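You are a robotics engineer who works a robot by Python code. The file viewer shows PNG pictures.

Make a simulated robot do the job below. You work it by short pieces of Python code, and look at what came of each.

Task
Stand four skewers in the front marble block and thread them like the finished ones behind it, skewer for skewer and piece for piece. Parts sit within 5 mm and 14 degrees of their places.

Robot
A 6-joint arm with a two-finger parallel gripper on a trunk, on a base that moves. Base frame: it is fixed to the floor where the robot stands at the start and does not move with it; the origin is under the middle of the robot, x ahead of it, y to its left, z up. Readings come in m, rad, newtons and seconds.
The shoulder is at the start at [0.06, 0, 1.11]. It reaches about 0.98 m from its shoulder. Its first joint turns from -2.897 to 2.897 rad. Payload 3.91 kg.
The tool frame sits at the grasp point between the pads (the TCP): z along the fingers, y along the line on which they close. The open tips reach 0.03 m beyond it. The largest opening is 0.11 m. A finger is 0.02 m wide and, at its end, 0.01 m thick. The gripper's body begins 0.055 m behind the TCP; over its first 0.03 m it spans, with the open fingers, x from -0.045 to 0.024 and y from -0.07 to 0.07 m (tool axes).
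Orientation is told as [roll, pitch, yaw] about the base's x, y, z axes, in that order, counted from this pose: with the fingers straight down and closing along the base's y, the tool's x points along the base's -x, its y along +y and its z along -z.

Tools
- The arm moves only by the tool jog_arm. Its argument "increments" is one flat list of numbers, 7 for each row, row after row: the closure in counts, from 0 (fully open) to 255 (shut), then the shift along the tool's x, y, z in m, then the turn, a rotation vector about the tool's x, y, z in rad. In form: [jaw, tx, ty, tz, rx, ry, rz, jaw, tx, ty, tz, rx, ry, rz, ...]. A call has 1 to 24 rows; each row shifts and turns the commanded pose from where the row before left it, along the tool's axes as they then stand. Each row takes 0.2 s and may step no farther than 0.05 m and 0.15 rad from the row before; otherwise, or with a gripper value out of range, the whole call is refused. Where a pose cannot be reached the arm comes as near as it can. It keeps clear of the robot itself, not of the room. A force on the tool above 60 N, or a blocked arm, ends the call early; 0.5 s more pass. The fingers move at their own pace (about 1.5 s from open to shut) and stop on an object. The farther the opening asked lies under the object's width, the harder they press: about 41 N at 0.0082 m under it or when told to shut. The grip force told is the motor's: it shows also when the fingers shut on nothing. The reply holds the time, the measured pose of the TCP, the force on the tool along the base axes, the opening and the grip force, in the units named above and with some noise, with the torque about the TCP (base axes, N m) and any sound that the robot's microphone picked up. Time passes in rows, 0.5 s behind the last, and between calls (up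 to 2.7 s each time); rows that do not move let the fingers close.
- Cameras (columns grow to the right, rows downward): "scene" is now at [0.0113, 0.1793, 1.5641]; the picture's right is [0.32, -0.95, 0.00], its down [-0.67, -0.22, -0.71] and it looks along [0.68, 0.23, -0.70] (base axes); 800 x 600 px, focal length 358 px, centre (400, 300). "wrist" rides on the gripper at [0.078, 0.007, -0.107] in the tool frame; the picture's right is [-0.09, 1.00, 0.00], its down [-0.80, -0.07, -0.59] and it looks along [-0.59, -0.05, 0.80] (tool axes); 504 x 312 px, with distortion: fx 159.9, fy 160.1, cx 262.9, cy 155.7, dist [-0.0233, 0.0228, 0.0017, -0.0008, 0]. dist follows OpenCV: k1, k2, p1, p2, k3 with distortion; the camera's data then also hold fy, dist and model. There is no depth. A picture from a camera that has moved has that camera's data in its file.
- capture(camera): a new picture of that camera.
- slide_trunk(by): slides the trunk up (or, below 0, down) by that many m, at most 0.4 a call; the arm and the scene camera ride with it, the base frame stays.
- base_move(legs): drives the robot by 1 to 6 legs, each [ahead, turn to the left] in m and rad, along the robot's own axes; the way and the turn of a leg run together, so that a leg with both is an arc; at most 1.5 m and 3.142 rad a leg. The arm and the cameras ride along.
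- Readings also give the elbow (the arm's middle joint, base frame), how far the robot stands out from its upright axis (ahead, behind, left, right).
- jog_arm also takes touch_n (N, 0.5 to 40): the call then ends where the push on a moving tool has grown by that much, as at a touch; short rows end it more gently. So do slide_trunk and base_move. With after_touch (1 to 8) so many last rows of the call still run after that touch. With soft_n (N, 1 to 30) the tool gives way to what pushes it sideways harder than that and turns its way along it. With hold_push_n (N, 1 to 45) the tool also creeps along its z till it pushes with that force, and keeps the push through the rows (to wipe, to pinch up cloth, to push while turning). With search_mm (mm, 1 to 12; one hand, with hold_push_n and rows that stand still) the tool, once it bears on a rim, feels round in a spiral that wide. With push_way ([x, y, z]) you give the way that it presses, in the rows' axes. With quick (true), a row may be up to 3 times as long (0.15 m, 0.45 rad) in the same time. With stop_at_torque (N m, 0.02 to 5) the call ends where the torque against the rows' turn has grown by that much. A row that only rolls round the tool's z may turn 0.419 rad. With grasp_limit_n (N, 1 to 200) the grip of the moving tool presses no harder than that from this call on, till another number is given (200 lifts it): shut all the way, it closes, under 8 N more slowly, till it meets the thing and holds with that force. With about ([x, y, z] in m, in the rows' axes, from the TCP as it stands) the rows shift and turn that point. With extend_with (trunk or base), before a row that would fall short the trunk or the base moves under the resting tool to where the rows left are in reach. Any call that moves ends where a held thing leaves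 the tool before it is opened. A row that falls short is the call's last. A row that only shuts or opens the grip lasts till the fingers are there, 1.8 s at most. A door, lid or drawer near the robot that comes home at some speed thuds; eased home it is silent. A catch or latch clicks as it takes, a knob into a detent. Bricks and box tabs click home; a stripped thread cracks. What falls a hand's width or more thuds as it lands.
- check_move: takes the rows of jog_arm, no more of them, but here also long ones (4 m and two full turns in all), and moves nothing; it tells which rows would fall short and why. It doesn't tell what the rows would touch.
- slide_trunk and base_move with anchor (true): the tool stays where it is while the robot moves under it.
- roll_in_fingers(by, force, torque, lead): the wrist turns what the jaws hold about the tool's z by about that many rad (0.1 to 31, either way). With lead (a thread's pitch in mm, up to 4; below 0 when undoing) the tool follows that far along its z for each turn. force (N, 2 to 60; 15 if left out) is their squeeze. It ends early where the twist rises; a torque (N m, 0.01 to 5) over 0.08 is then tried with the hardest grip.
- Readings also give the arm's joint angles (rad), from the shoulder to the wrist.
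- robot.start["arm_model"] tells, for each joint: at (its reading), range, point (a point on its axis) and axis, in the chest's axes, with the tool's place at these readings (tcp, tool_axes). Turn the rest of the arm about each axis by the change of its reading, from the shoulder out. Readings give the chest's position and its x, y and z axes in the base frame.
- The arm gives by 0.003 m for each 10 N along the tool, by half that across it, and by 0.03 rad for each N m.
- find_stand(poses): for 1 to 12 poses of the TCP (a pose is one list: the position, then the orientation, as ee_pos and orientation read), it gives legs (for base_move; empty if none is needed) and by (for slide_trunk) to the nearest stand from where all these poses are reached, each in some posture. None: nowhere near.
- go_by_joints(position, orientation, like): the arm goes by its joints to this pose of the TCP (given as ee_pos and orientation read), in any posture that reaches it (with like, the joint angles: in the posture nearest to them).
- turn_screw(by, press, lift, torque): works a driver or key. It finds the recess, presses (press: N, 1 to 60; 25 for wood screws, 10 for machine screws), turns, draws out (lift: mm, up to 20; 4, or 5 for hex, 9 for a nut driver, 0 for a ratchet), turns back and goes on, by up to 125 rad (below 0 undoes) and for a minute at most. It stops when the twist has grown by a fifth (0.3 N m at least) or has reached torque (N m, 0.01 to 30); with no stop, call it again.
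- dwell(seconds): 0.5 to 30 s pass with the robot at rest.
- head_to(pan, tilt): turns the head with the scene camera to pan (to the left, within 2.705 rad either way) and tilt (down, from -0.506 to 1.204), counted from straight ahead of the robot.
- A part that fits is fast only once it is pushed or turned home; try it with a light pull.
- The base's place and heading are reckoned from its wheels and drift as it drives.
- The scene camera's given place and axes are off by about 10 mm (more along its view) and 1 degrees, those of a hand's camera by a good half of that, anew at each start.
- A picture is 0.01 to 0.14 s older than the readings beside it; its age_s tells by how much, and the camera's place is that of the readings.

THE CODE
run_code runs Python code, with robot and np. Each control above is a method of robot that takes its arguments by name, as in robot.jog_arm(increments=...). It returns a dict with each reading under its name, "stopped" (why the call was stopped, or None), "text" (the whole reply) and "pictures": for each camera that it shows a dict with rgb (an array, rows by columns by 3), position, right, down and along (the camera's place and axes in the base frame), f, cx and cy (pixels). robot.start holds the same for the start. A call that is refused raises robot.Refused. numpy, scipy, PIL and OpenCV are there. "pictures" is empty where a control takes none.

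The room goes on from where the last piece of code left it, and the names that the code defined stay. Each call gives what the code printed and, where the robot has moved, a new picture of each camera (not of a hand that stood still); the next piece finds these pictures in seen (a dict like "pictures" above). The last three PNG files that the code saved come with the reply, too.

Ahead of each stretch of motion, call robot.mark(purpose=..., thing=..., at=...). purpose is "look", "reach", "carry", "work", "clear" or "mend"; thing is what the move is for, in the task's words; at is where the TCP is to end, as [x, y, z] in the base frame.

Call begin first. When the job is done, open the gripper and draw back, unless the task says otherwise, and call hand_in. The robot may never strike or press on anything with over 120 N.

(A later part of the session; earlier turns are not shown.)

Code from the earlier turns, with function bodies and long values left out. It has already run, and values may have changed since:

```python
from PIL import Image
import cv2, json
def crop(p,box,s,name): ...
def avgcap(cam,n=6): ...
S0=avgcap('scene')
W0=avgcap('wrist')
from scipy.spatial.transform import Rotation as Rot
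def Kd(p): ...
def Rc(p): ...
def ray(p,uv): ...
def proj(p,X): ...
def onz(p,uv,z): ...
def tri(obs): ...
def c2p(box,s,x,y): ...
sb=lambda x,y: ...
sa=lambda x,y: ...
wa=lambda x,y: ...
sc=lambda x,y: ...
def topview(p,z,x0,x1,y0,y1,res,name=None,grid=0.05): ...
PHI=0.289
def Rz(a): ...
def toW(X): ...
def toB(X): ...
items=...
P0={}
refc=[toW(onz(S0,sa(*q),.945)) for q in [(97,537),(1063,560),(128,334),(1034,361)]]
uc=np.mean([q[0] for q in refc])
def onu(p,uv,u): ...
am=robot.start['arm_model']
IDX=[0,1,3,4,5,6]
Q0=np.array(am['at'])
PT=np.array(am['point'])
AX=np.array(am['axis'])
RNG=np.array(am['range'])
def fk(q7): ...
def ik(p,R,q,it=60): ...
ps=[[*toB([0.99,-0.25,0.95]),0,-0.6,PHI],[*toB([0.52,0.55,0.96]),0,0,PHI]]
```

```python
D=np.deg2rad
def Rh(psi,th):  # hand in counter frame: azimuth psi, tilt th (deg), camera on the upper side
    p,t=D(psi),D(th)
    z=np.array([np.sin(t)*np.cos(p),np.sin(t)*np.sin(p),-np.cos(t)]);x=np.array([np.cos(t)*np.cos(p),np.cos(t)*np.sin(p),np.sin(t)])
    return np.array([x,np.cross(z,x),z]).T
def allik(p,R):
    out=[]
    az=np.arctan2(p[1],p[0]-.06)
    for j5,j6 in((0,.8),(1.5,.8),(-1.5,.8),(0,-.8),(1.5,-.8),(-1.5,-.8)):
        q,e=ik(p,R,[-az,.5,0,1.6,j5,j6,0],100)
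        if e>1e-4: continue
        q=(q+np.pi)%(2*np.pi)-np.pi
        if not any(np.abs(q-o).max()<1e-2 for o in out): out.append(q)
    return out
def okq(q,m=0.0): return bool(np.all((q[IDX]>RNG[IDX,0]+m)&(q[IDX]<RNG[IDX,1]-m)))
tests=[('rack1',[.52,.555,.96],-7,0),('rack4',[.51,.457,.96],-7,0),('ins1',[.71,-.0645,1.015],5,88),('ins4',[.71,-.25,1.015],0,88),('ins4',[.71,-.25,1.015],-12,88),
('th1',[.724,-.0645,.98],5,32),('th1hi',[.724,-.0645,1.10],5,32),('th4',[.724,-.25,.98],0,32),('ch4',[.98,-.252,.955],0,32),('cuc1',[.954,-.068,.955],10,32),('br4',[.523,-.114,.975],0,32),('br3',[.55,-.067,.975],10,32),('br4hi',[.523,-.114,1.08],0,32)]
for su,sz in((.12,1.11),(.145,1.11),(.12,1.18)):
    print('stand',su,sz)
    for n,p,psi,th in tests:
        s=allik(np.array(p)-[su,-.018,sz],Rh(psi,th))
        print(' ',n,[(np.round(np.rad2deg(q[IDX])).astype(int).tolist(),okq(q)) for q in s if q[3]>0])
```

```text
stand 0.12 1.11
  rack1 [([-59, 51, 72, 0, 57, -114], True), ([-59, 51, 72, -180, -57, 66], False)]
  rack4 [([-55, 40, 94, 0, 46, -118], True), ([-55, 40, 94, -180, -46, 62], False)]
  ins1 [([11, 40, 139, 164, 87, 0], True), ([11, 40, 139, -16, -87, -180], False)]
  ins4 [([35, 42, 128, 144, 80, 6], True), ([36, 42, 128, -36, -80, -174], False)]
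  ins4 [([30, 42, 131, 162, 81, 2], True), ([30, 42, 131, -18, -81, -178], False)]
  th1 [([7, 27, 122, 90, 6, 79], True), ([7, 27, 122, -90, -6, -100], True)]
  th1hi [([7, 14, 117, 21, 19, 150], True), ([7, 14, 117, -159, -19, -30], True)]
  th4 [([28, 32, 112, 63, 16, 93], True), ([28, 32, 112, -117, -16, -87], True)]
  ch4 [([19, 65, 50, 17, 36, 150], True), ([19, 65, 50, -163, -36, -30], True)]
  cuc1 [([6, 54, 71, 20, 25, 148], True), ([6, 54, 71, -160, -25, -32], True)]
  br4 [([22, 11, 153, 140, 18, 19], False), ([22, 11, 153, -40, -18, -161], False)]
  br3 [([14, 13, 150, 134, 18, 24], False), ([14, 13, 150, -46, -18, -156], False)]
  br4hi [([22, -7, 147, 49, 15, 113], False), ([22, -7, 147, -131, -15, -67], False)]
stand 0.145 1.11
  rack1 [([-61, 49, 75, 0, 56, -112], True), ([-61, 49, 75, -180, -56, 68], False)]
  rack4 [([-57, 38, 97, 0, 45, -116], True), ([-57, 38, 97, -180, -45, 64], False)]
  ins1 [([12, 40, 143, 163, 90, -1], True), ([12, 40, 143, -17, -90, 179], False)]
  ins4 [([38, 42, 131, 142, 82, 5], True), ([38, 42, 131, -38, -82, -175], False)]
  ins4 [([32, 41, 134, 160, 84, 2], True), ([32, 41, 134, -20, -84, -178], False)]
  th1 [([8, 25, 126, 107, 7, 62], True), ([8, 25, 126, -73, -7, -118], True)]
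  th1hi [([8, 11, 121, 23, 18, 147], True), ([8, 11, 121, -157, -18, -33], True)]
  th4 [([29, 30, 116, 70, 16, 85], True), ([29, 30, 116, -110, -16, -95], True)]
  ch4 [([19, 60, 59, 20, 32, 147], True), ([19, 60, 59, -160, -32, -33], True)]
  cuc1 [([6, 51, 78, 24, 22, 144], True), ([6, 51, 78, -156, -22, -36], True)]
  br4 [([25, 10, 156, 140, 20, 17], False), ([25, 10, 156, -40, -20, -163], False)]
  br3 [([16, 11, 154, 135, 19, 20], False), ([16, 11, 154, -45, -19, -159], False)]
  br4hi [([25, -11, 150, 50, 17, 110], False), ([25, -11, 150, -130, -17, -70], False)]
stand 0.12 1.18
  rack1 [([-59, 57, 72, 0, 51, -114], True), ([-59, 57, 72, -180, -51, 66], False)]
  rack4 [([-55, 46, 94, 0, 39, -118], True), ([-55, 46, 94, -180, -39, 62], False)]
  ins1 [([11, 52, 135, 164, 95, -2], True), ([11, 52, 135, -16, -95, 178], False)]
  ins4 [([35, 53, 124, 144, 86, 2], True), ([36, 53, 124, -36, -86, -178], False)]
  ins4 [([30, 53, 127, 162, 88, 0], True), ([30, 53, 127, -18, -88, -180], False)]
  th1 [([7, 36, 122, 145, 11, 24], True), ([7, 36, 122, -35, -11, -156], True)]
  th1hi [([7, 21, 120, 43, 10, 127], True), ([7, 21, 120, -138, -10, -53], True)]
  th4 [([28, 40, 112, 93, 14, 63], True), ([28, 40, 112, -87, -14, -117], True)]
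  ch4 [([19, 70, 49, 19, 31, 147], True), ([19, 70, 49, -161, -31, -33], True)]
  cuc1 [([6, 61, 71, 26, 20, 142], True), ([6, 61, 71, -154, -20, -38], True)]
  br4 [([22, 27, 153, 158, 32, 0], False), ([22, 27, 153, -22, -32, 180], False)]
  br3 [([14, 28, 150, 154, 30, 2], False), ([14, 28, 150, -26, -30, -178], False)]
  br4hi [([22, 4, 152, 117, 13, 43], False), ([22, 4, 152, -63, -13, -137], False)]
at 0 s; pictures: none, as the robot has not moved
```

```python
tests=[('rack1',[.52,.555,.96],-7,0),('ins1',[.71,-.0645,1.015],10,88),('ins1hi',[.71,-.0645,1.08],10,88),('ins2',[.71,-.125,1.015],5,88),('ins4',[.71,-.25,1.015],0,88),
('th1',[.724,-.0645,.98],5,32),('th1hi',[.724,-.0645,1.10],5,32),('th4',[.724,-.25,.98],0,32),('ch4',[.98,-.252,.955],0,32),('ch4hi',[.98,-.252,1.1],0,32),('cuc1',[.954,-.068,.955],10,32),('br4',[.523,-.114,.975],0,32),('br3',[.55,-.067,.975],10,32),('br4hi',[.523,-.114,1.08],0,32)]
for su,sz in((.13,1.02),(.13,.96),(.13,.90)):
    print('stand',su,sz)
    for n,p,psi,th in tests:
        s=allik(np.array(p)-[su,-.019,sz],Rh(psi,th))
        print(' ',n,[(np.round(np.rad2deg(q[IDX])).astype(int).tolist(),okq(q)) for q in s if q[3]>0])
```

```text
stand 0.13 1.02
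  rack1 [([-60, 45, 69, 0, 66, -113], True), ([-60, 45, 69, -180, -66, 67], False)]
  ins1 [([14, 24, 141, 155, 75, 6], True), ([14, 24, 141, -25, -75, -174], False)]
  ins1hi [([14, 13, 140, 153, 64, 12], True), ([14, 13, 140, -27, -64, -168], True)]
  ins2 [([21, 25, 139, 152, 74, 7], True), ([21, 25, 139, -28, -74, -173], False)]
  ins4 [([36, 28, 131, 141, 71, 13], True), ([36, 28, 131, -39, -71, -167], True)]
  th1 [([7, 16, 120, 28, 14, 142], True), ([7, 16, 120, -152, -14, -38], True)]
  th1hi [([7, 7, 111, 13, 31, 159], True), ([7, 7, 111, -167, -31, -21], False)]
  th4 [([28, 22, 110, 39, 24, 118], True), ([28, 22, 110, -141, -24, -62], True)]
  ch4 [([19, 57, 51, 15, 43, 153], True), ([19, 57, 51, -165, -43, -27], False)]
  ch4hi [([19, 56, 30, 11, 64, 159], True), ([19, 56, 30, -169, -64, -21], False)]
  cuc1 [([6, 46, 71, 16, 32, 153], True), ([6, 46, 71, -164, -32, -27], False)]
  br4 [([23, -7, 150, 60, 14, 101], False), ([23, -7, 150, -120, -14, -79], False)]
  br3 [([15, -4, 147, 61, 15, 99], False), ([15, -4, 147, -119, -15, -81], False)]
  br4hi [([23, -19, 140, 23, 31, 140], True), ([23, -19, 140, -157, -31, -40], True)]
stand 0.13 0.96
  rack1 [([-60, 42, 64, 0, 74, -113], True), ([-60, 42, 64, -180, -74, 67], False)]
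  ins1 [([14, 14, 140, 153, 65, 11], True), ([14, 14, 140, -27, -65, -169], True)]
  ins1hi [([14, 5, 137, 149, 54, 18], True), ([14, 5, 137, -31, -54, -162], True)]
  ins2 [([21, 15, 138, 151, 65, 13], True), ([21, 15, 138, -29, -65, -167], True)]
  ins4 [([36, 20, 130, 139, 64, 19], True), ([36, 20, 130, -41, -64, -161], True)]
  th1 [([7, 11, 116, 17, 23, 153], True), ([7, 11, 116, -163, -23, -26], True)]
  th1hi [([7, 4, 104, 10, 40, 162], True), ([7, 4, 104, -170, -40, -18], False)]
  th4 [([29, 18, 107, 30, 31, 129], True), ([28, 18, 107, -150, -31, -51], True)]
  ch4 [([19, 55, 45, 13, 50, 155], True), ([19, 55, 45, -167, -50, -25], False)]
  ch4hi []
  cuc1 [([6, 43, 68, 13, 39, 156], True), ([6, 43, 68, -167, -39, -24], False)]
  br4 [([23, -15, 144, 31, 23, 131], True), ([23, -15, 144, -149, -23, -49], True)]
  br3 [([15, -12, 142, 34, 24, 127], True), ([15, -12, 142, -146, -24, -53], True)]
  br4hi [([23, -22, 132, 18, 42, 146], True), ([23, -22, 132, -162, -42, -33], True)]
stand 0.13 0.9
  rack1 [([-60, 41, 57, 0, 82, -113], True), ([-60, 41, 57, -180, -82, 67], False)]
  ins1 [([14, 5, 138, 150, 55, 18], True), ([14, 5, 138, -30, -55, -162], True)]
  ins1hi [([14, -2, 133, 144, 45, 26], True), ([14, -2, 133, -36, -45, -154], True)]
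  ins2 [([21, 7, 136, 147, 55, 19], True), ([21, 7, 136, -33, -55, -161], True)]
  ins4 [([36, 13, 127, 135, 57, 27], True), ([36, 13, 127, -45, -57, -153], True)]
  th1 [([7, 7, 111, 13, 31, 159], True), ([7, 7, 111, -167, -31, -21], False)]
  th1hi [([7, 3, 97, 9, 49, 164], True), ([7, 3, 97, -171, -49, -16], False)]
  th4 [([29, 14, 101, 24, 38, 136], True), ([28, 14, 101, -156, -38, -44], True)]
  ch4 [([19, 55, 36, 12, 59, 158], True), ([19, 55, 36, -168, -59, -22], False)]
  ch4hi []
  cuc1 [([6, 41, 62, 12, 46, 158], True), ([6, 41, 62, -168, -46, -22], False)]
  br4 [([23, -20, 138, 22, 34, 142], True), ([23, -20, 138, -158, -34, -38], True)]
  br3 [([15, -17, 136, 23, 34, 139], True), ([15, -17, 136, -157, -34, -41], True)]
  br4hi [([23, -24, 124, 15, 51, 150], True), ([23, -24, 124, -165, -51, -30], False)]
at 0 s; pictures: none, as the robot has not moved
```

```python
LOG=[]
def show(r):
    print({k:r[k] for k in('stopped','clock','ee_pos','orientation','wrist_force','moment','finger_gap','grasp_force') if k in r})
    if 'joint angles' in r: print('  q',np.round(np.rad2deg(r['joint angles']),1),'chest',r.get('chest position'),'base',r.get('robot x, y, heading'))
    ex=[l for l in r['text'].split('\n') if not any(l.startswith(k) for k in('clock','ee_pos','orientation','wrist_force','moment','finger_gap','grasp_force','joint angles','elbow','trunk travel','robot x','stands out','chest','head pan'))]
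    if ex: print('  ',ex)
robot.mark(purpose='reach',thing='skewers',at=toB([.567,-.254,1.187]).tolist())
r=robot.base_move(legs=[[0.138,0.289]]); show(r); LOG.append(r)
if not r['stopped']:
    r=robot.slide_trunk(by=-0.14,anchor=True); show(r); LOG.append(r)
print(r['text'])
```

```text
{'stopped': None, 'clock': 2.0, 'ee_pos': [0.6192, -0.088, 1.1863], 'orientation': [0.001, 0.0, 0.296], 'wrist_force': [-0.3, 0.3, -0.8], 'moment': [0.02, 0.0, 0.0], 'finger_gap': 0.1099, 'grasp_force': 0.0}
  q [ 32.3   6.7   0.  106.5   0.   66.8 -32.3] chest [0.1388, 0.0097, 1.1109] base [0.1367, 0.0109, 0.298]
{'stopped': None, 'clock': 4.7, 'ee_pos': [0.619, -0.088, 1.1866], 'orientation': [0.001, 0.0, 0.296], 'wrist_force': [0.0, -0.1, -0.8], 'moment': [-0.01, -0.01, -0.03], 'finger_gap': 0.1099, 'grasp_force': 0.0}
  q [ 32.3   4.3   0.   87.5   0.   88.1 -32.2] chest [0.1386, 0.01, 0.9703] base [0.1366, 0.0109, 0.298]
clock: 4.7
ee_pos: [0.619, -0.088, 1.1866]
orientation: [0.001, 0.0, 0.296]
wrist_force: [0.0, -0.1, -0.8]
moment: [-0.01, -0.01, -0.03]
finger_gap: 0.1099
grasp_force: 0.0
joint angles: [0.564, 0.075, 0.0, 1.527, 0.0, 1.538, -0.562]
elbow: [0.2587, 0.0093, 1.3664]
trunk travel left (down, up): [-0.395, 0.215]
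robot x, y, heading: [0.1366, 0.0109, 0.298]
stands out: [0.485, 0.26, 0.267, 0.304]
chest position: [0.1386, 0.01, 0.9703]
chest axes: [[0.9564, 0.2921, -0.0001], [-0.2921, 0.9564, 0.0], [0.0001, 0.0001, 1.0]]
head pan, tilt: [0.323, 0.777]
at 5 s; pictures: scene, wrist
```

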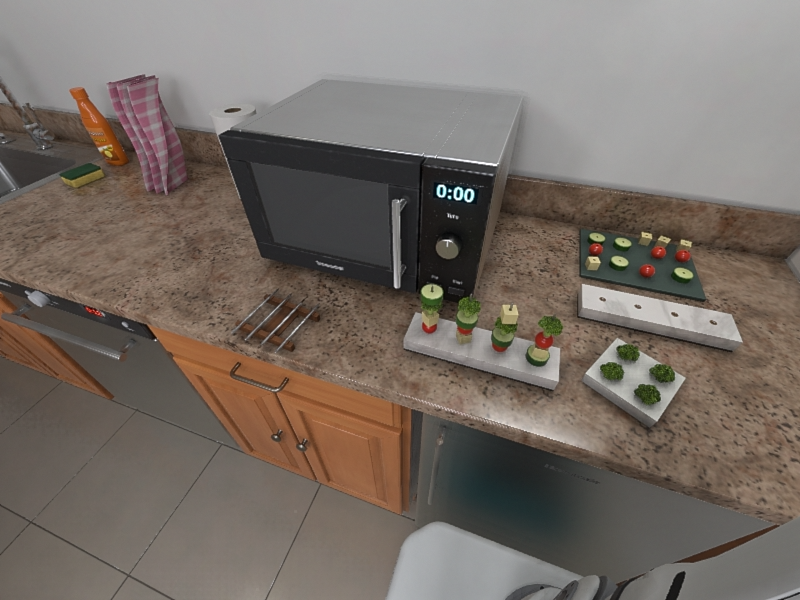

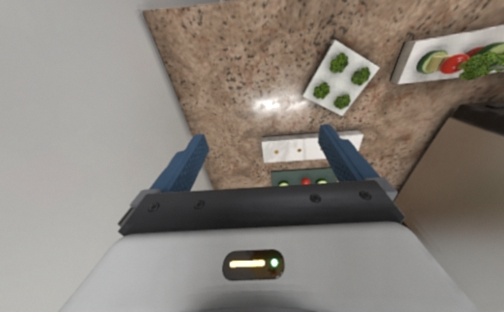

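```python
S1=avgcap('scene'); W1=avgcap('wrist'); R1=r
crop(S1,(400,275,575,395),8,'a.png')
crop(S1,(570,220,750,435),6,'b.png')
crop(S1,(225,280,330,360),10,'c.png')
print(S1['position'],W1['position'])
```

```text
[0.0967 0.1843 1.4245] [ 0.5436 -0.1045  1.294 ]
at 5 s; pictures: a.png, b.png, c.png
```

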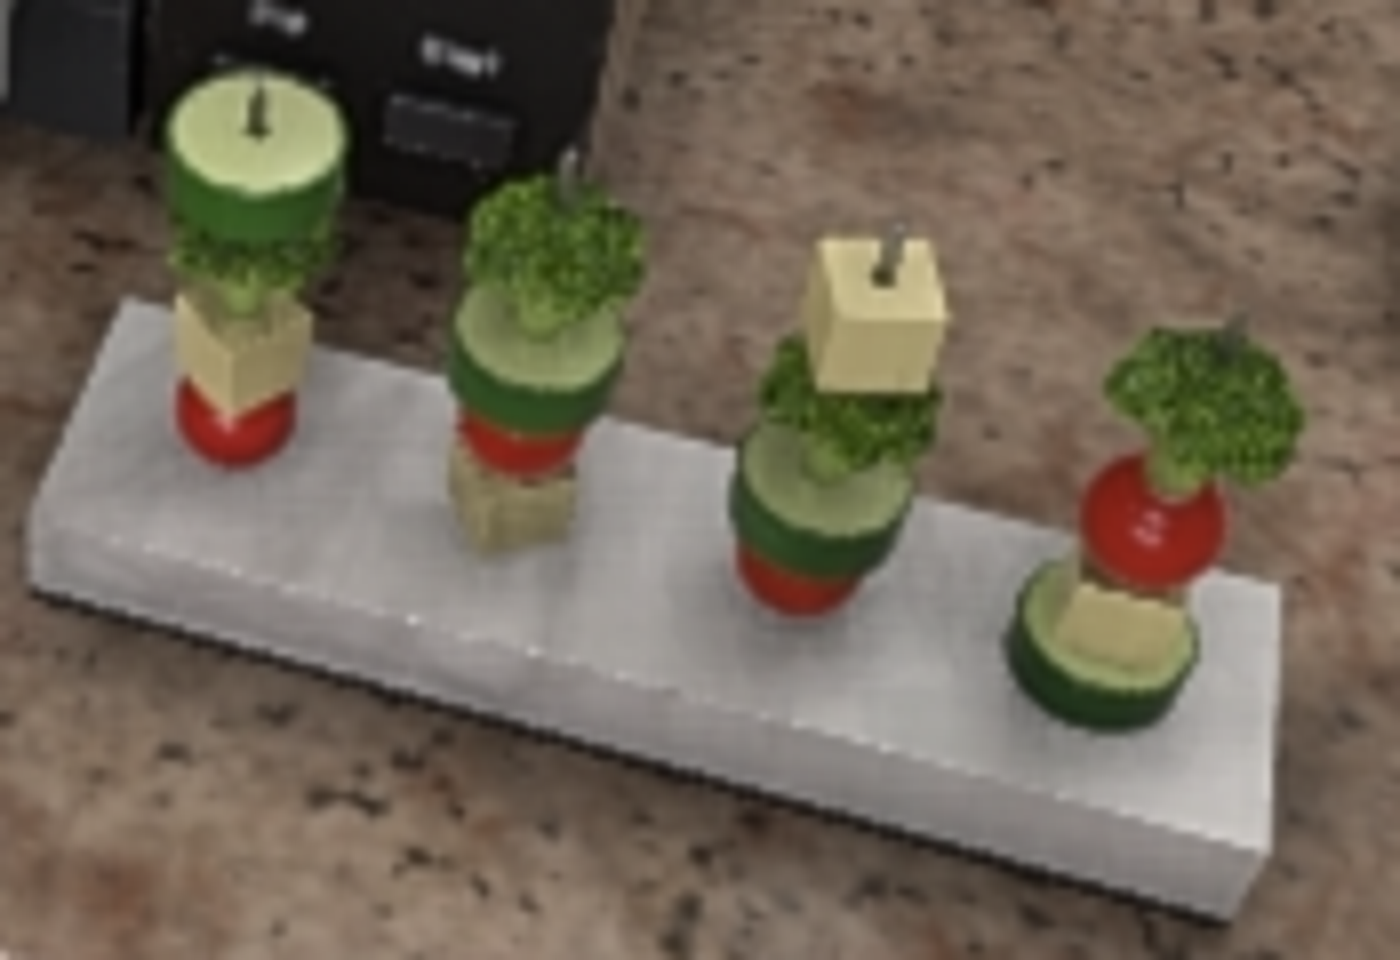

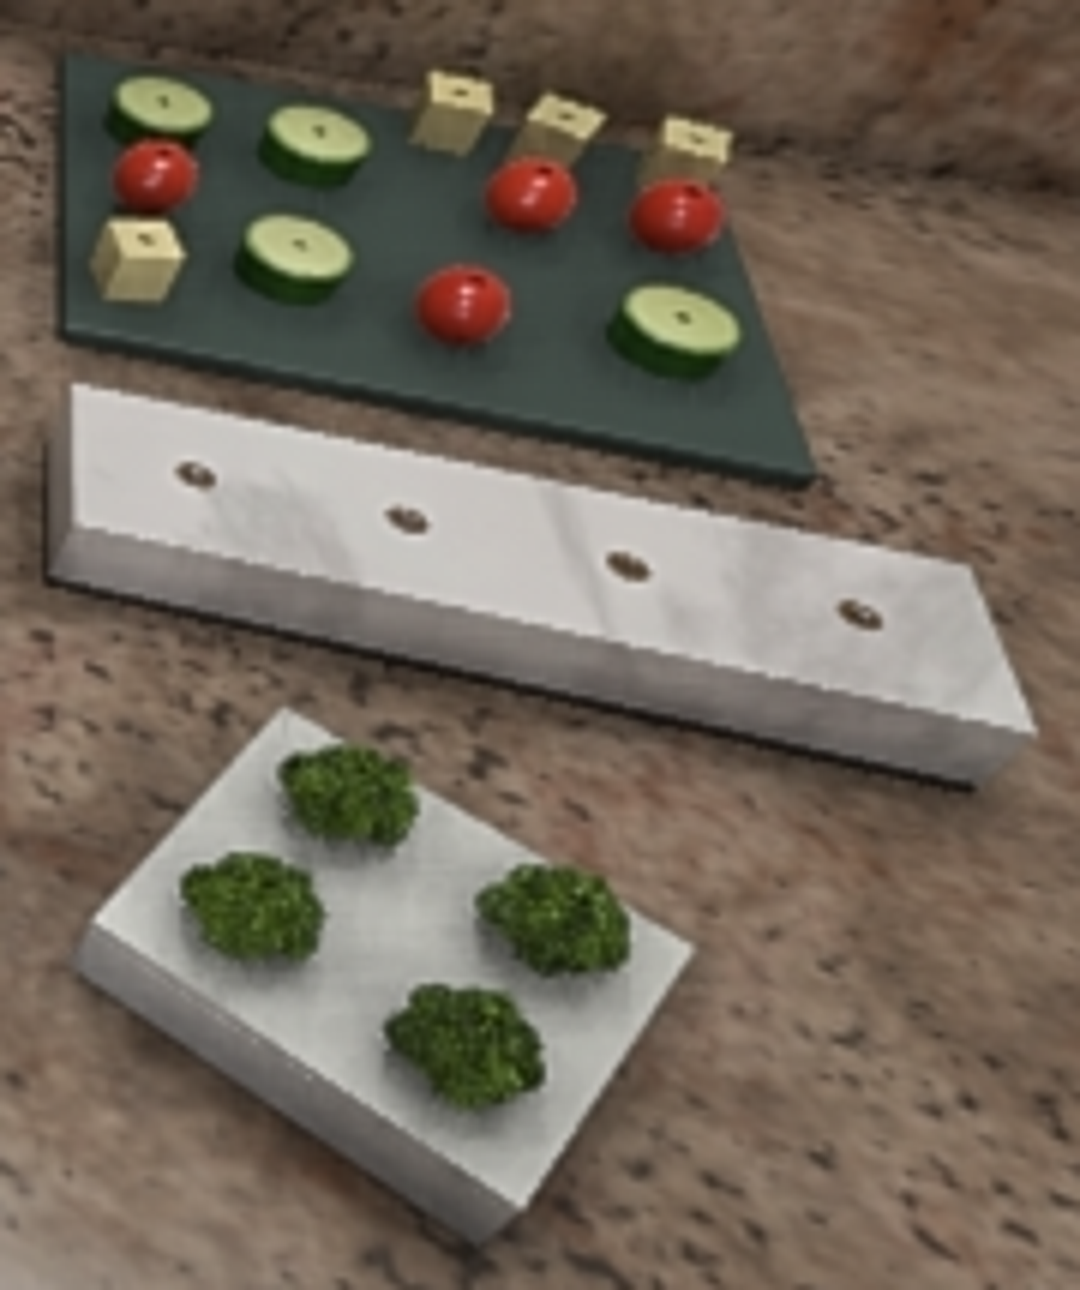

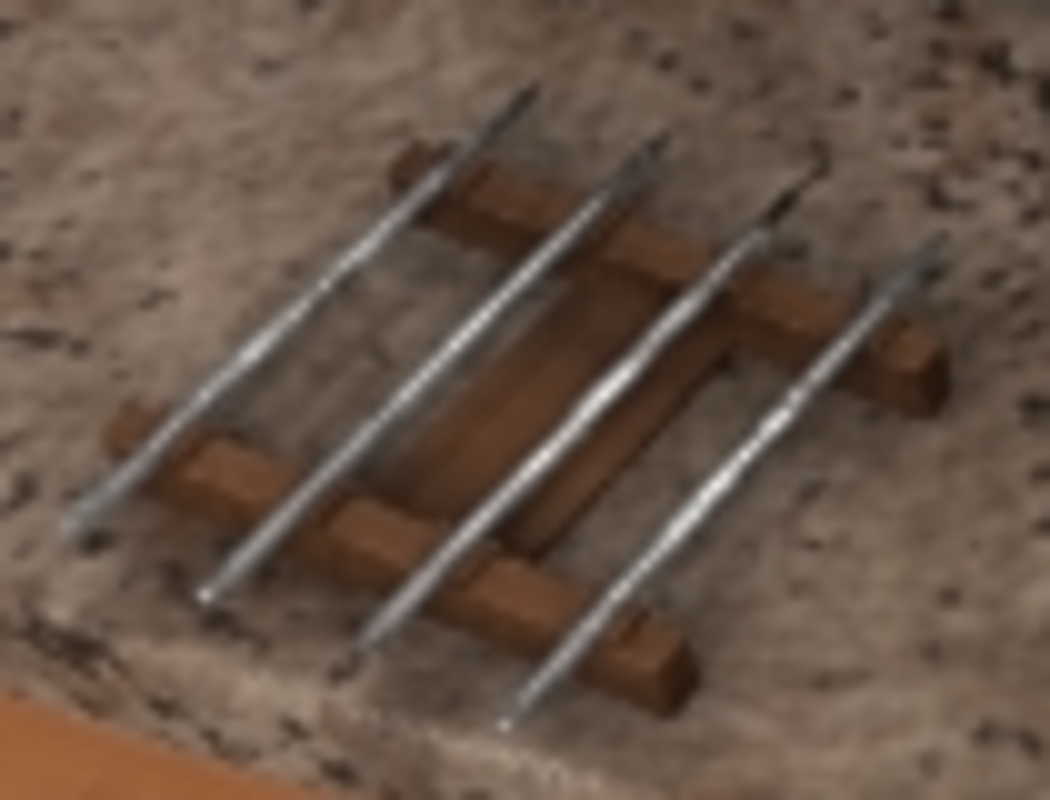

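```python
cs=[robot.capture(camera='wrist')['pictures']['wrist'] for i in range(6)]
for c in cs: print(c['position'],c['right'],c['down'],c['along'],c['age_s'])
print([np.abs(cs[0]['rgb'].astype(int)-c['rgb']).mean() for c in cs])
RD=np.diag([-1.,1,-1])
def o2R(o): return Rot.from_euler('xyz',o).as_matrix()@RD
def R2o(R): return Rot.from_matrix(R@RD.T).as_euler('xyz')
for rr,w in((robot.start,W0),(LOG[0],None),(R1,W1)):
    if w is None: continue
    R=o2R(rr['orientation']); print(R.T@(w['position']-rr['ee_pos'])); print((R.T@Rc(w)).T)
    t,Rq,_,_=fk(np.array(rr['joint angles'])); C=np.array(rr['chest axes']).T
    print('fk',C@t+rr['chest position'],rr['ee_pos'],R2o(C@Rq))
crop(W1,(110,110,420,250),4,'a.png')
```

```text
[ 0.5436 -0.1045  1.294 ] [-0.2079  0.9781  0.0017] [0.7871 0.1663 0.5939] [ 0.5806  0.1248 -0.8045] 0.05
[ 0.5436 -0.1045  1.294 ] [-0.2079  0.9781  0.0017] [0.7871 0.1663 0.5939] [ 0.5806  0.1248 -0.8045] 0.05
[ 0.5436 -0.1045  1.294 ] [-0.2079  0.9781  0.0017] [0.7871 0.1663 0.5939] [ 0.5806  0.1248 -0.8045] 0.05
[ 0.5436 -0.1045  1.294 ] [-0.2079  0.9781  0.0017] [0.7871 0.1663 0.5939] [ 0.5806  0.1248 -0.8045] 0.05
[ 0.5436 -0.1045  1.294 ] [-0.2079  0.9781  0.0017] [0.7871 0.1663 0.5939] [ 0.5806  0.1248 -0.8045] 0.05
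[ 0.5436 -0.1045  1.294 ] [-0.2079  0.9781  0.0017] [0.7871 0.1663 0.5939] [ 0.5806  0.1248 -0.8045] 0.05
[np.float64(0.0), np.float64(11.848848104056437), np.float64(5.770561999728667), np.float64(9.883549128340794), np.float64(12.930826889160222), np.float64(8.420068935693935)]
[ 0.0776  0.0082 -0.1066]
[[-0.0887  0.996  -0.0001]
 [-0.7984 -0.071  -0.5978]
 [-0.5955 -0.0529  0.8015]]
fk [ 0.4324 -0.2335  1.1878] [0.4319, -0.2347, 1.187] [0.0001 0.0003 0.0001]
[ 0.0769  0.0063 -0.1074]
[[-0.0864  0.9962 -0.0007]
 [-0.8014 -0.0699 -0.594 ]
 [-0.5918 -0.0508  0.8044]]
fk [ 0.6193 -0.0885  1.1877] [0.619, -0.088, 1.1866] [-0.001  -0.0013  0.2945]
at 5 s; pictures: a.png
```

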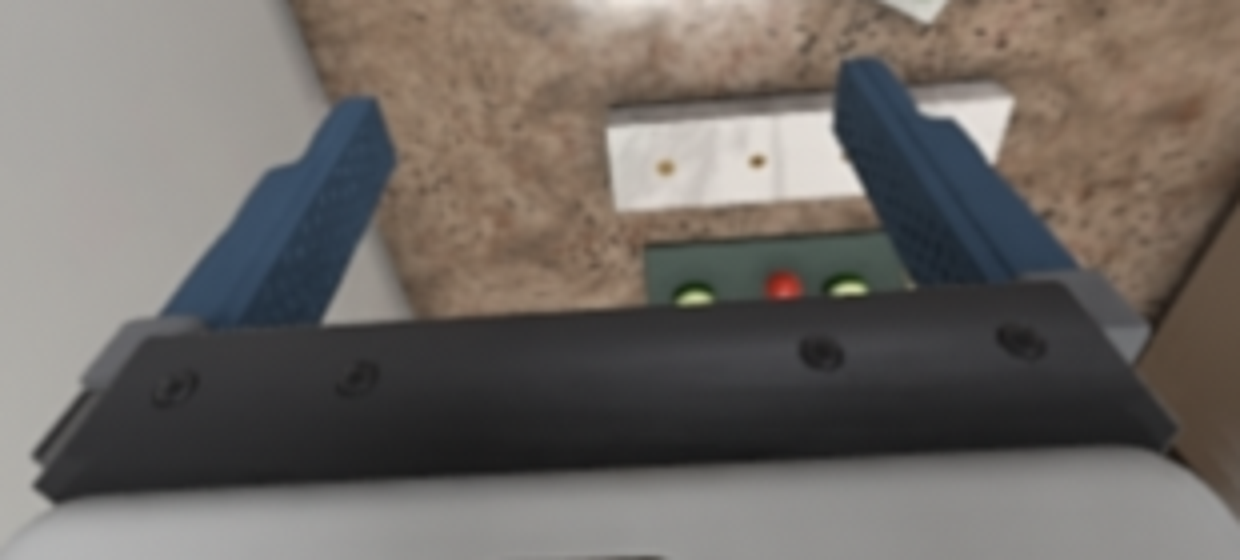

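```python
from scipy.spatial.transform import Slerp
from scipy.interpolate import CubicSpline, PchipInterpolator
Rt0=Rot.from_matrix(np.array(am['tool_axes']).T).as_matrix()
RCT=Rot.from_matrix(Rt0.T@Rc(W0)).as_matrix()   # nominal camera axes in tool
PCT=np.array([0.0772,0.0073,-0.1067])
HE=[]   # samples for nominal camera place
def tool_of(p):
    R=Rot.from_matrix(Rc(p)@RCT.T).as_matrix(); return p['position']-R@PCT,R
def here():
    p=robot.capture(camera='wrist')['pictures']['wrist']; t,R=tool_of(p); return toW(t),Rz(-PHI)@R
def psith(R):
    y=R[:,1]; psi=np.rad2deg(np.arctan2(y[0],-y[1])); f=np.array([np.cos(D(psi)),np.sin(D(psi)),0])
    return np.array([psi,np.rad2deg(np.arctan2(R[:,2]@f,-R[2,2])),np.rad2deg(np.arcsin(y[2]))])
def cnt(g): return float(np.clip(255*(1-g/0.11),0,255))
def rows_from(poses,gaps,p0,R0):
    rows=[];p,R=p0,R0
    for (q,Q),g in zip(poses,gaps):
        rows+= [cnt(g),*(R.T@(q-p)),*Rot.from_matrix(R.T@Q).as_rotvec()]; p,R=q,Q
    return [float(x) for x in rows]
def plan(way,p0,R0,step=0.04,rstep=0.12,ease=True,nmin=1):
    # way: list of (pos, psi, theta); psi is taken unwrapped from the first waypoint
    a=psith(R0); a[0]+=360*np.round((way[0][1]-a[0])/360)
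    K=np.array([[*p0,a[0],a[1]]]+[[*w[0],w[1],w[2]] for w in way],float)
    def cost(A):
        d=np.diff(A,axis=0); return np.maximum(np.linalg.norm(d[:,:3],axis=1)/step,D(np.hypot(d[:,3],d[:,4]))/rstep)
    s=np.r_[0,np.cumsum(np.maximum(cost(K),1e-3))]
    f=PchipInterpolator(s,K) if len(K)>2 else (lambda x:np.array([np.interp(x,s,K[:,i]) for i in range(5)]).T)
    ss=np.linspace(0,s[-1],400);A=f(ss);c=np.r_[0,np.cumsum(cost(A))]
    if ease and c[-1]>2.0:
        n=int(np.ceil(c[-1]+1)); w=np.ones(n); w[0]=w[-1]=.5
    else:
        n=max(nmin,int(np.ceil(c[-1]))); w=np.ones(n)
    cc=np.cumsum(w)/w.sum()*c[-1]
    A=f(np.interp(cc,c,ss)); A[-1]=K[-1]
    return [(x[:3],Rh(x[3],x[4])) for x in A]
LAST={'r':R1,'gap':0.11}
def simq(poses):
    r=LAST['r'];C=np.array(r['chest axes']).T;c=np.array(r['chest position']);q=np.array(r['joint angles']);out=[]
    for p,R in poses:
        q,e=ik(C.T@(toB(p)-c),C.T@Rz(PHI)@R,q); out.append(np.r_[np.rad2deg(q[IDX]),e*1000,okq(q,0.02)])
    return np.array(out)
def run(poses,gaps,p0,R0,quiet=False,**kw):
    rows=rows_from(poses,gaps,p0,R0)
    for i in range(0,len(rows),168):
        r=robot.jog_arm(increments=rows[i:i+168],**kw); LOG.append({k:v for k,v in r.items() if k!='pictures'}); LAST['r']=r
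        if r['stopped']: break
    LAST['gap']=gaps[-1]
    p,R=here(); HE.append((toB(p),Rz(PHI)@R,np.array(r['ee_pos']),o2R(r['orientation'])))
    if not quiet: show(r)
    print('  at',p,psith(R),'err mm',np.round((p-poses[-1][0])*1000,1),'n',len(poses))
    return r
def go(way,gap=None,step=0.04,rstep=0.12,hold=0,dry=False,quiet=False,ease=True,**kw):
    p0,R0=here(); poses=plan(way,p0,R0,step,rstep,ease); poses+= [poses[-1]]*hold
    g=LAST['gap'] if gap is None else gap
    Q=simq(poses)
    if dry or not Q[:,7].all() or Q[:,6].max()>0.5:
        print(np.round(Q,1)); print(robot.check_move(increments=rows_from(poses,[g]*len(poses),p0,R0)[:168])['text'])
        if not dry: raise RuntimeError('out of reach')
        return
    return run(poses,[g]*len(poses),p0,R0,quiet,**kw)
def mark(purpose,thing,at): robot.mark(purpose=purpose,thing=thing,at=[float(x) for x in toB(at)])
p,R=here(); print(p,psith(R))
s1c=lambda x,y:c2p((225,280),10,x,y); s1a=lambda x,y:c2p((400,275),8,x,y); s1b=lambda x,y:c2p((570,220),6,x,y)
for n,q in (('s1b',(68,528)),('s1t',(538,85)),('s4b',(503,724)),('s4t',(945,238))): print(n,toW(onz(S1,s1c(*q),.937)))
for n,q in (('h1',(196,474)),('h4',(860,614))): print(n,toW(onz(S1,s1b(*q),.946)))
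go([([.56,-.06,1.165],225,0),([.52,.14,1.15],275,0),([.50,.33,1.09],325,0),([.50,.455,1.01],353,0)],rstep=.14,dry=True)
```

```text
[ 0.5683 -0.2615  1.1871] [-179.4793    0.1527    0.1121]
s1b [0.4392 0.5666 0.937 ]
s1t [0.567  0.5518 0.937 ]
s4b [0.4267 0.4692 0.937 ]
s4t [0.5547 0.4538 0.937 ]
h1 [ 0.7341 -0.058   0.946 ]
h4 [ 0.7339 -0.2423  0.946 ]
[[  30.2    2.9   89.5   -0.1   87.6  -34.2    0.     1. ]
 [  25.7    0.3   93.2   -0.    86.6  -37.7    0.     1. ]
 [  21.    -1.9   96.3   -0.    85.7  -40.9    0.     1. ]
 [  16.1   -3.8   98.8   -0.    85.   -44.     0.     1. ]
 [  11.    -5.2  100.8    0.    84.4  -46.8    0.     1. ]
 [   5.8   -6.2  102.3    0.    83.9  -49.5    0.     1. ]
 [   0.5   -6.9  103.5    0.    83.5  -52.2    0.     1. ]
 [  -4.7   -7.6  104.4    0.    83.2  -54.9    0.     1. ]
 [ -10.    -8.   105.1    0.    82.9  -57.6    0.     1. ]
 [ -15.2   -8.1  105.5    0.    82.6  -60.3    0.     1. ]
 [ -20.3   -7.7  105.5    0.    82.2  -63.1    0.     1. ]
 [ -25.3   -6.8  105.     0.    81.8  -66.1    0.     1. ]
 [ -29.8   -5.2  104.1    0.    81.1  -69.5    0.     1. ]
 [ -34.    -3.4  103.2    0.    80.2  -73.3    0.     1. ]
 [ -37.8   -1.3  102.3    0.    79.1  -77.4    0.     1. ]
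 [ -41.3    1.1  101.1    0.    77.8  -81.8    0.     1. ]
 [ -44.5    3.9   99.7    0.    76.5  -86.6    0.     1. ]
 [ -47.4    7.1   97.7    0.    75.2  -91.6    0.     1. ]
 [ -50.1   10.9   95.1    0.    74.   -96.9    0.     1. ]
 [ -52.5   15.1   92.3    0.    72.6 -102.3    0.     1. ]
 [ -54.7   19.6   89.4    0.    71.  -107.6    0.     1. ]
 [ -56.6   24.2   86.1    0.    69.7 -112.6    0.     1. ]
 [ -57.4   26.6   84.2    0.    69.2 -115.1    0.     1. ]]
every row is in reach
at 5 s; pictures: scene, wrist
```

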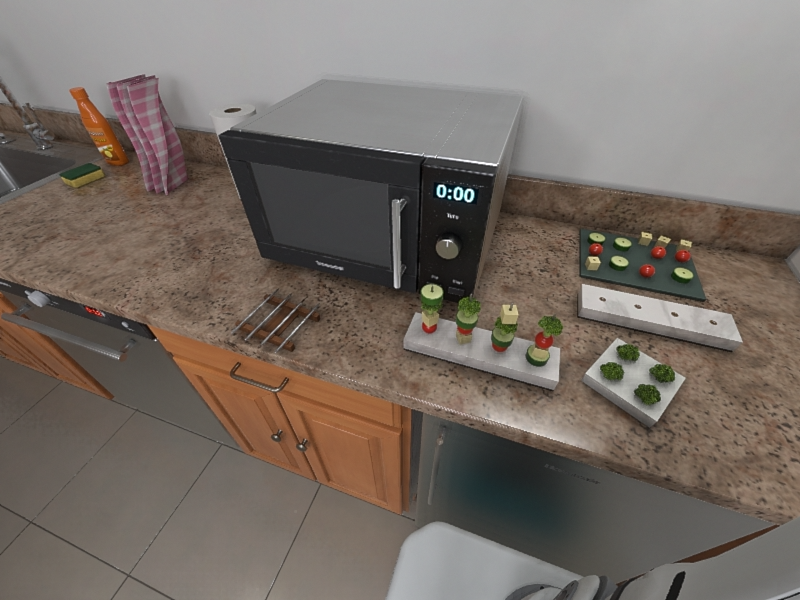

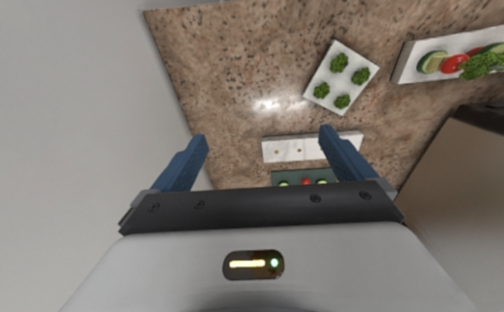

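```python
WV=[]; SV=[]
def snap(n=4,scene=True):
    w=avgcap('wrist',n); w['gap']=LAST['r']['finger_gap']; WV.append(w)
    if scene:
        s=avgcap('scene',n); s['wi']=len(WV)-1; SV.append(s)
    return w
W1['gap']=0.11; WV.append(W1); S1['wi']=0; SV.append(S1)
mark('reach','first skewer',[.50,.458,.963])
go([([.55,-.02,1.15],228,0)],gap=0.08,rstep=.14); snap()
go([([.515,.19,1.135],285,0)],gap=0.05,rstep=.14); snap()
crop(WV[1],(0,0,504,312),3,'a.png'); crop(WV[2],(0,0,504,312),3,'b.png'); crop(SV[1],(400,100,800,450),3,'c.png')
```

```text
{'stopped': None, 'clock': 6.7, 'ee_pos': [0.5326, 0.137, 1.1484], 'orientation': [-0.001, 0.002, 1.12], 'wrist_force': [0.4, -0.1, -0.4], 'moment': [0.02, -0.02, -0.02], 'finger_gap': 0.0801, 'grasp_force': 0.1}
  q [ -1.2  -7.7   0.  106.3  -0.1  81.5 -46.1] chest [0.1385, 0.0099, 0.9705] base [0.1366, 0.0109, 0.298]
   ["joints allow a turn about the tool's z of: [3.665, -2.094]"]
  at [ 0.5512 -0.0214  1.1497] [-132.2418    0.1949   -0.0843] err mm [ 1.2 -1.4 -0.3] n 8
{'stopped': None, 'clock': 9.0, 'ee_pos': [0.4369, 0.3296, 1.1345], 'orientation': [-0.006, 0.003, 2.128], 'wrist_force': [-0.6, 0.8, 0.8], 'moment': [0.02, -0.01, -0.01], 'finger_gap': 0.0496, 'grasp_force': 0.0}
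  q [-34.5  -3.1   0.  104.   -0.3  78.9 -70.4] chest [0.1385, 0.0099, 0.9705] base [0.1366, 0.0109, 0.298]
   ["joints allow a turn about the tool's z of: [4.189, -1.745]"]
  at [0.5132 0.1916 1.134 ] [-74.5295   0.305   -0.2426] err mm [-1.8  1.6 -1. ] n 9
at 9 s; pictures: scene, wrist, a.png, b.png, c.png
```

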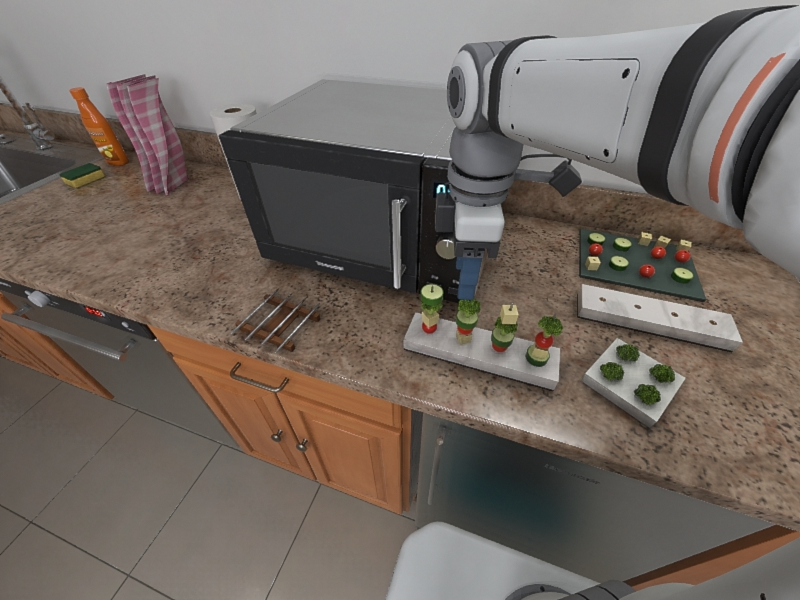

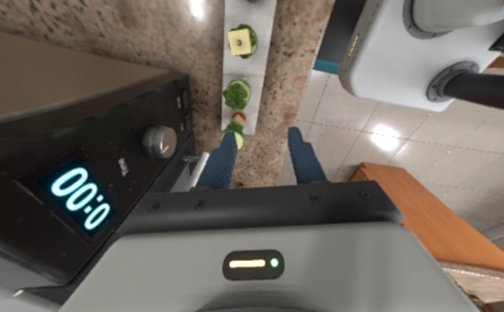

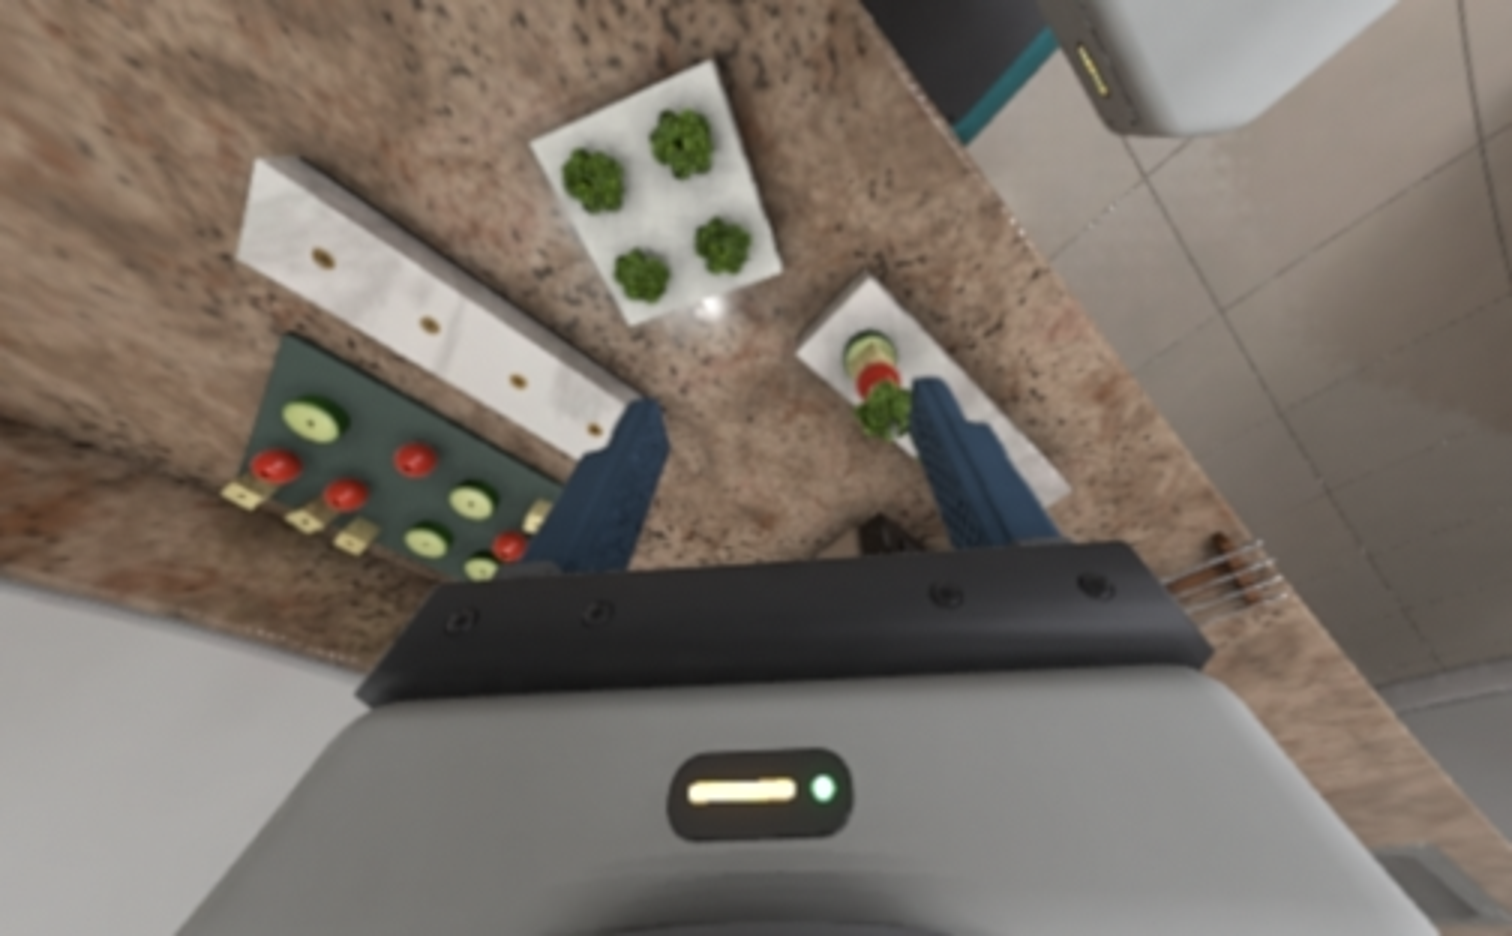

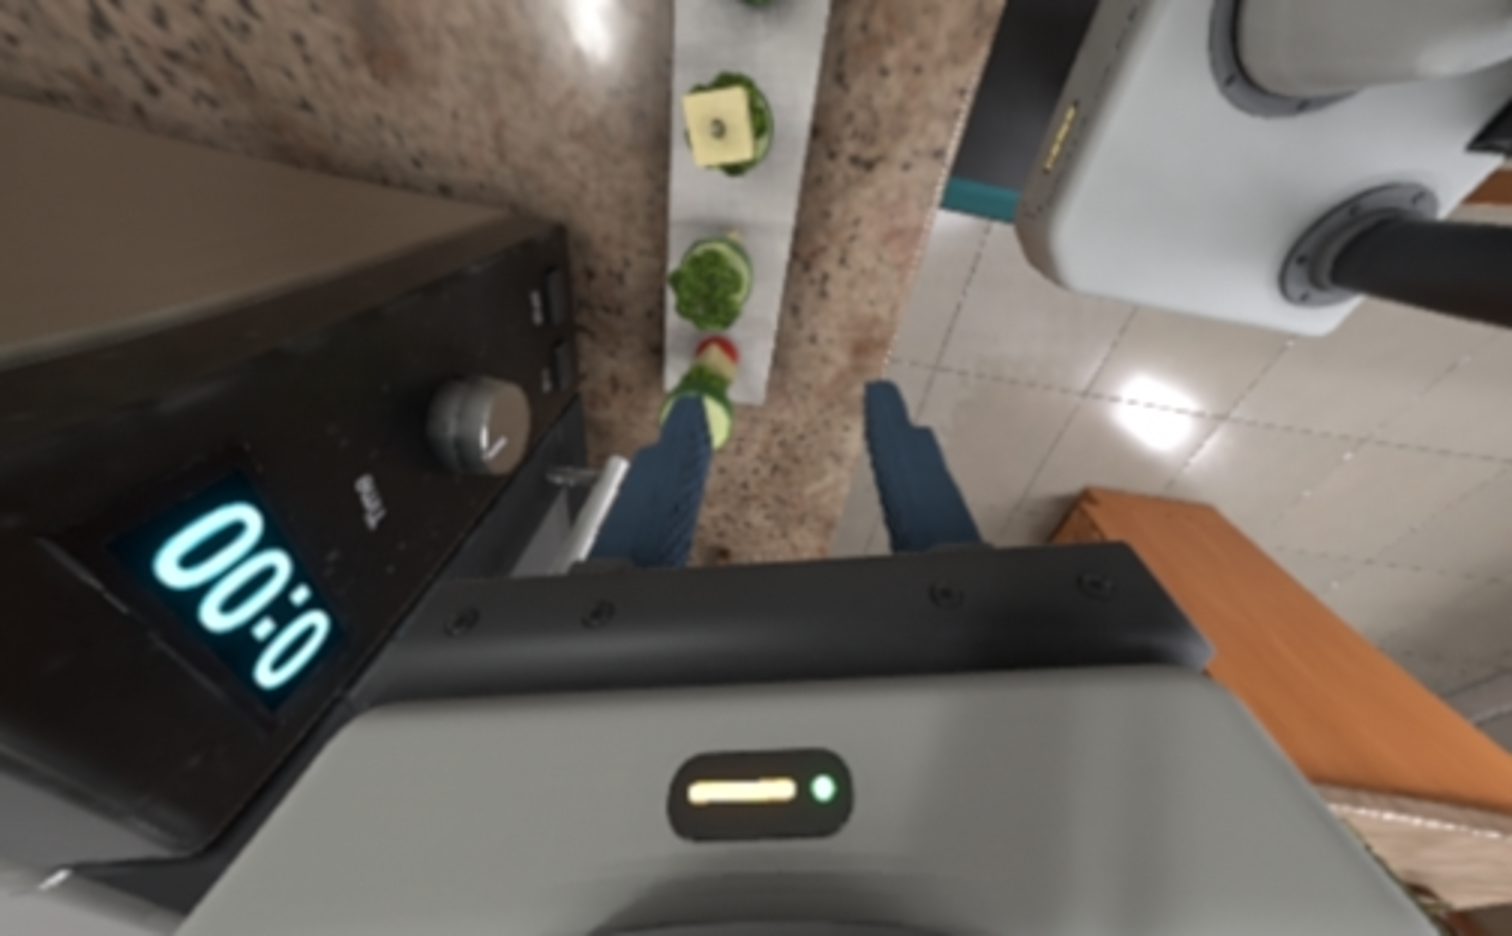

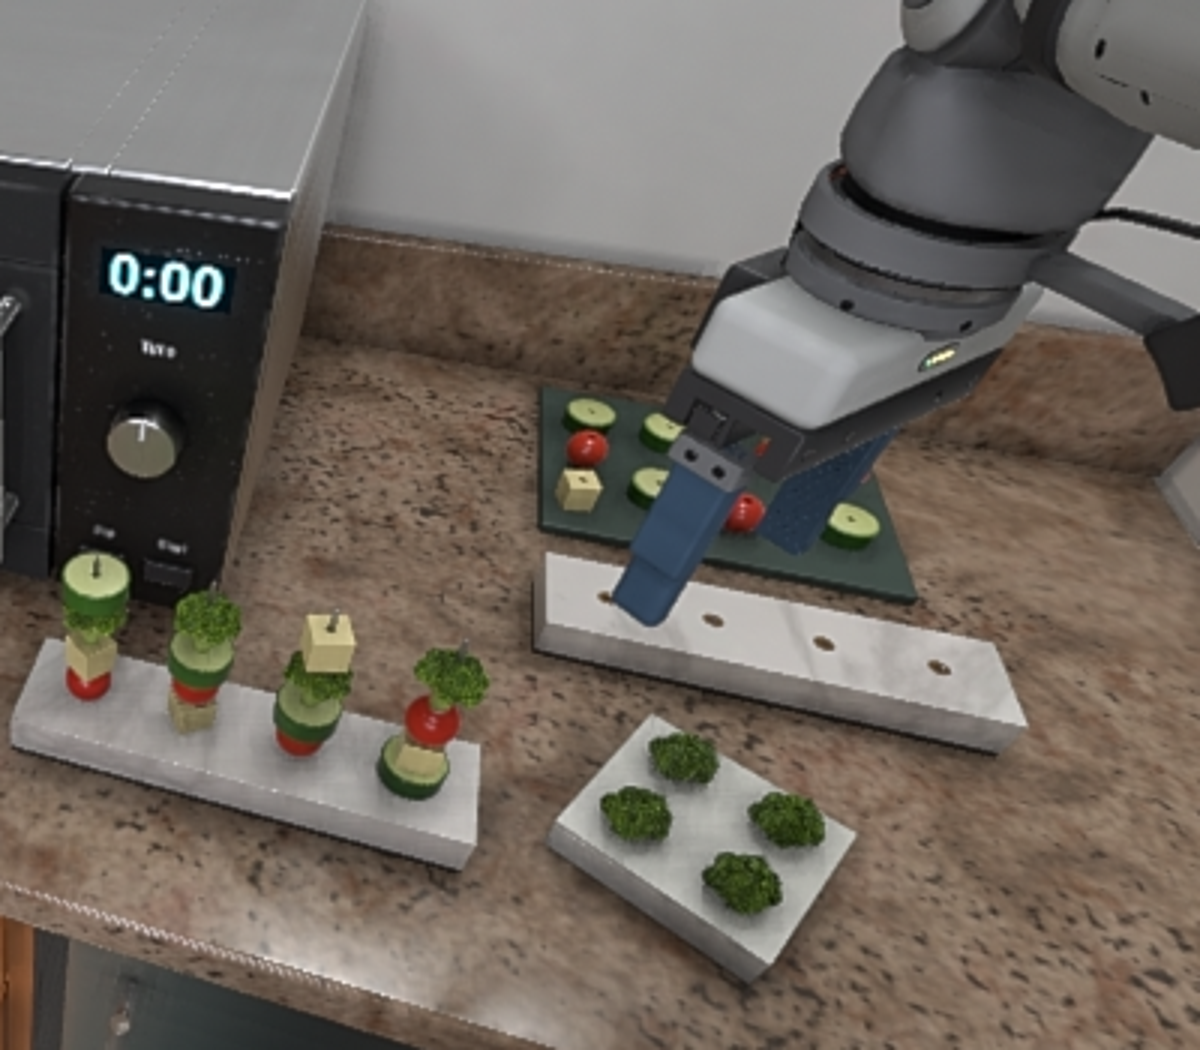

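```python
def toolplane(s,w,y=0,x0=-.09,x1=.15,z0=-.26,z1=.05,res=.0003,name='a.png'):
    t,R=tool_of(w)
    xs=np.arange(x0,x1,res);zs=np.arange(z0,z1,res)
    Z,X=np.meshgrid(zs,xs,indexing='ij')
    P=np.stack([X.ravel(),np.full(X.size,y),Z.ravel()],1)@R.T+t
    uv=proj(s,P).reshape(X.shape+(2,)).astype(np.float32)
    im=cv2.remap(s['rgb'],uv[...,0],uv[...,1],cv2.INTER_CUBIC)
    for x in np.arange(-.08,x1,.02):
        c=int((x-x0)/res); cv2.line(im,(c,0),(c,im.shape[0]),(255,255,0),1); cv2.putText(im,'%d'%round(x*1000),(c+2,12),0,.45,(255,0,0),1)
    for z in np.arange(-.24,z1,.02):
        c=int((z-z0)/res); cv2.line(im,(0,c),(im.shape[1],c),(255,255,0),1); cv2.putText(im,'%d'%round(z*1000),(2,c-2),0,.45,(255,0,0),1)
    Image.fromarray(im).save(name)
toolplane(SV[2],WV[2])
crop(SV[2],(410,30,610,320),4,'b.png')
```

```text
at 9 s; pictures: a.png, b.png
```

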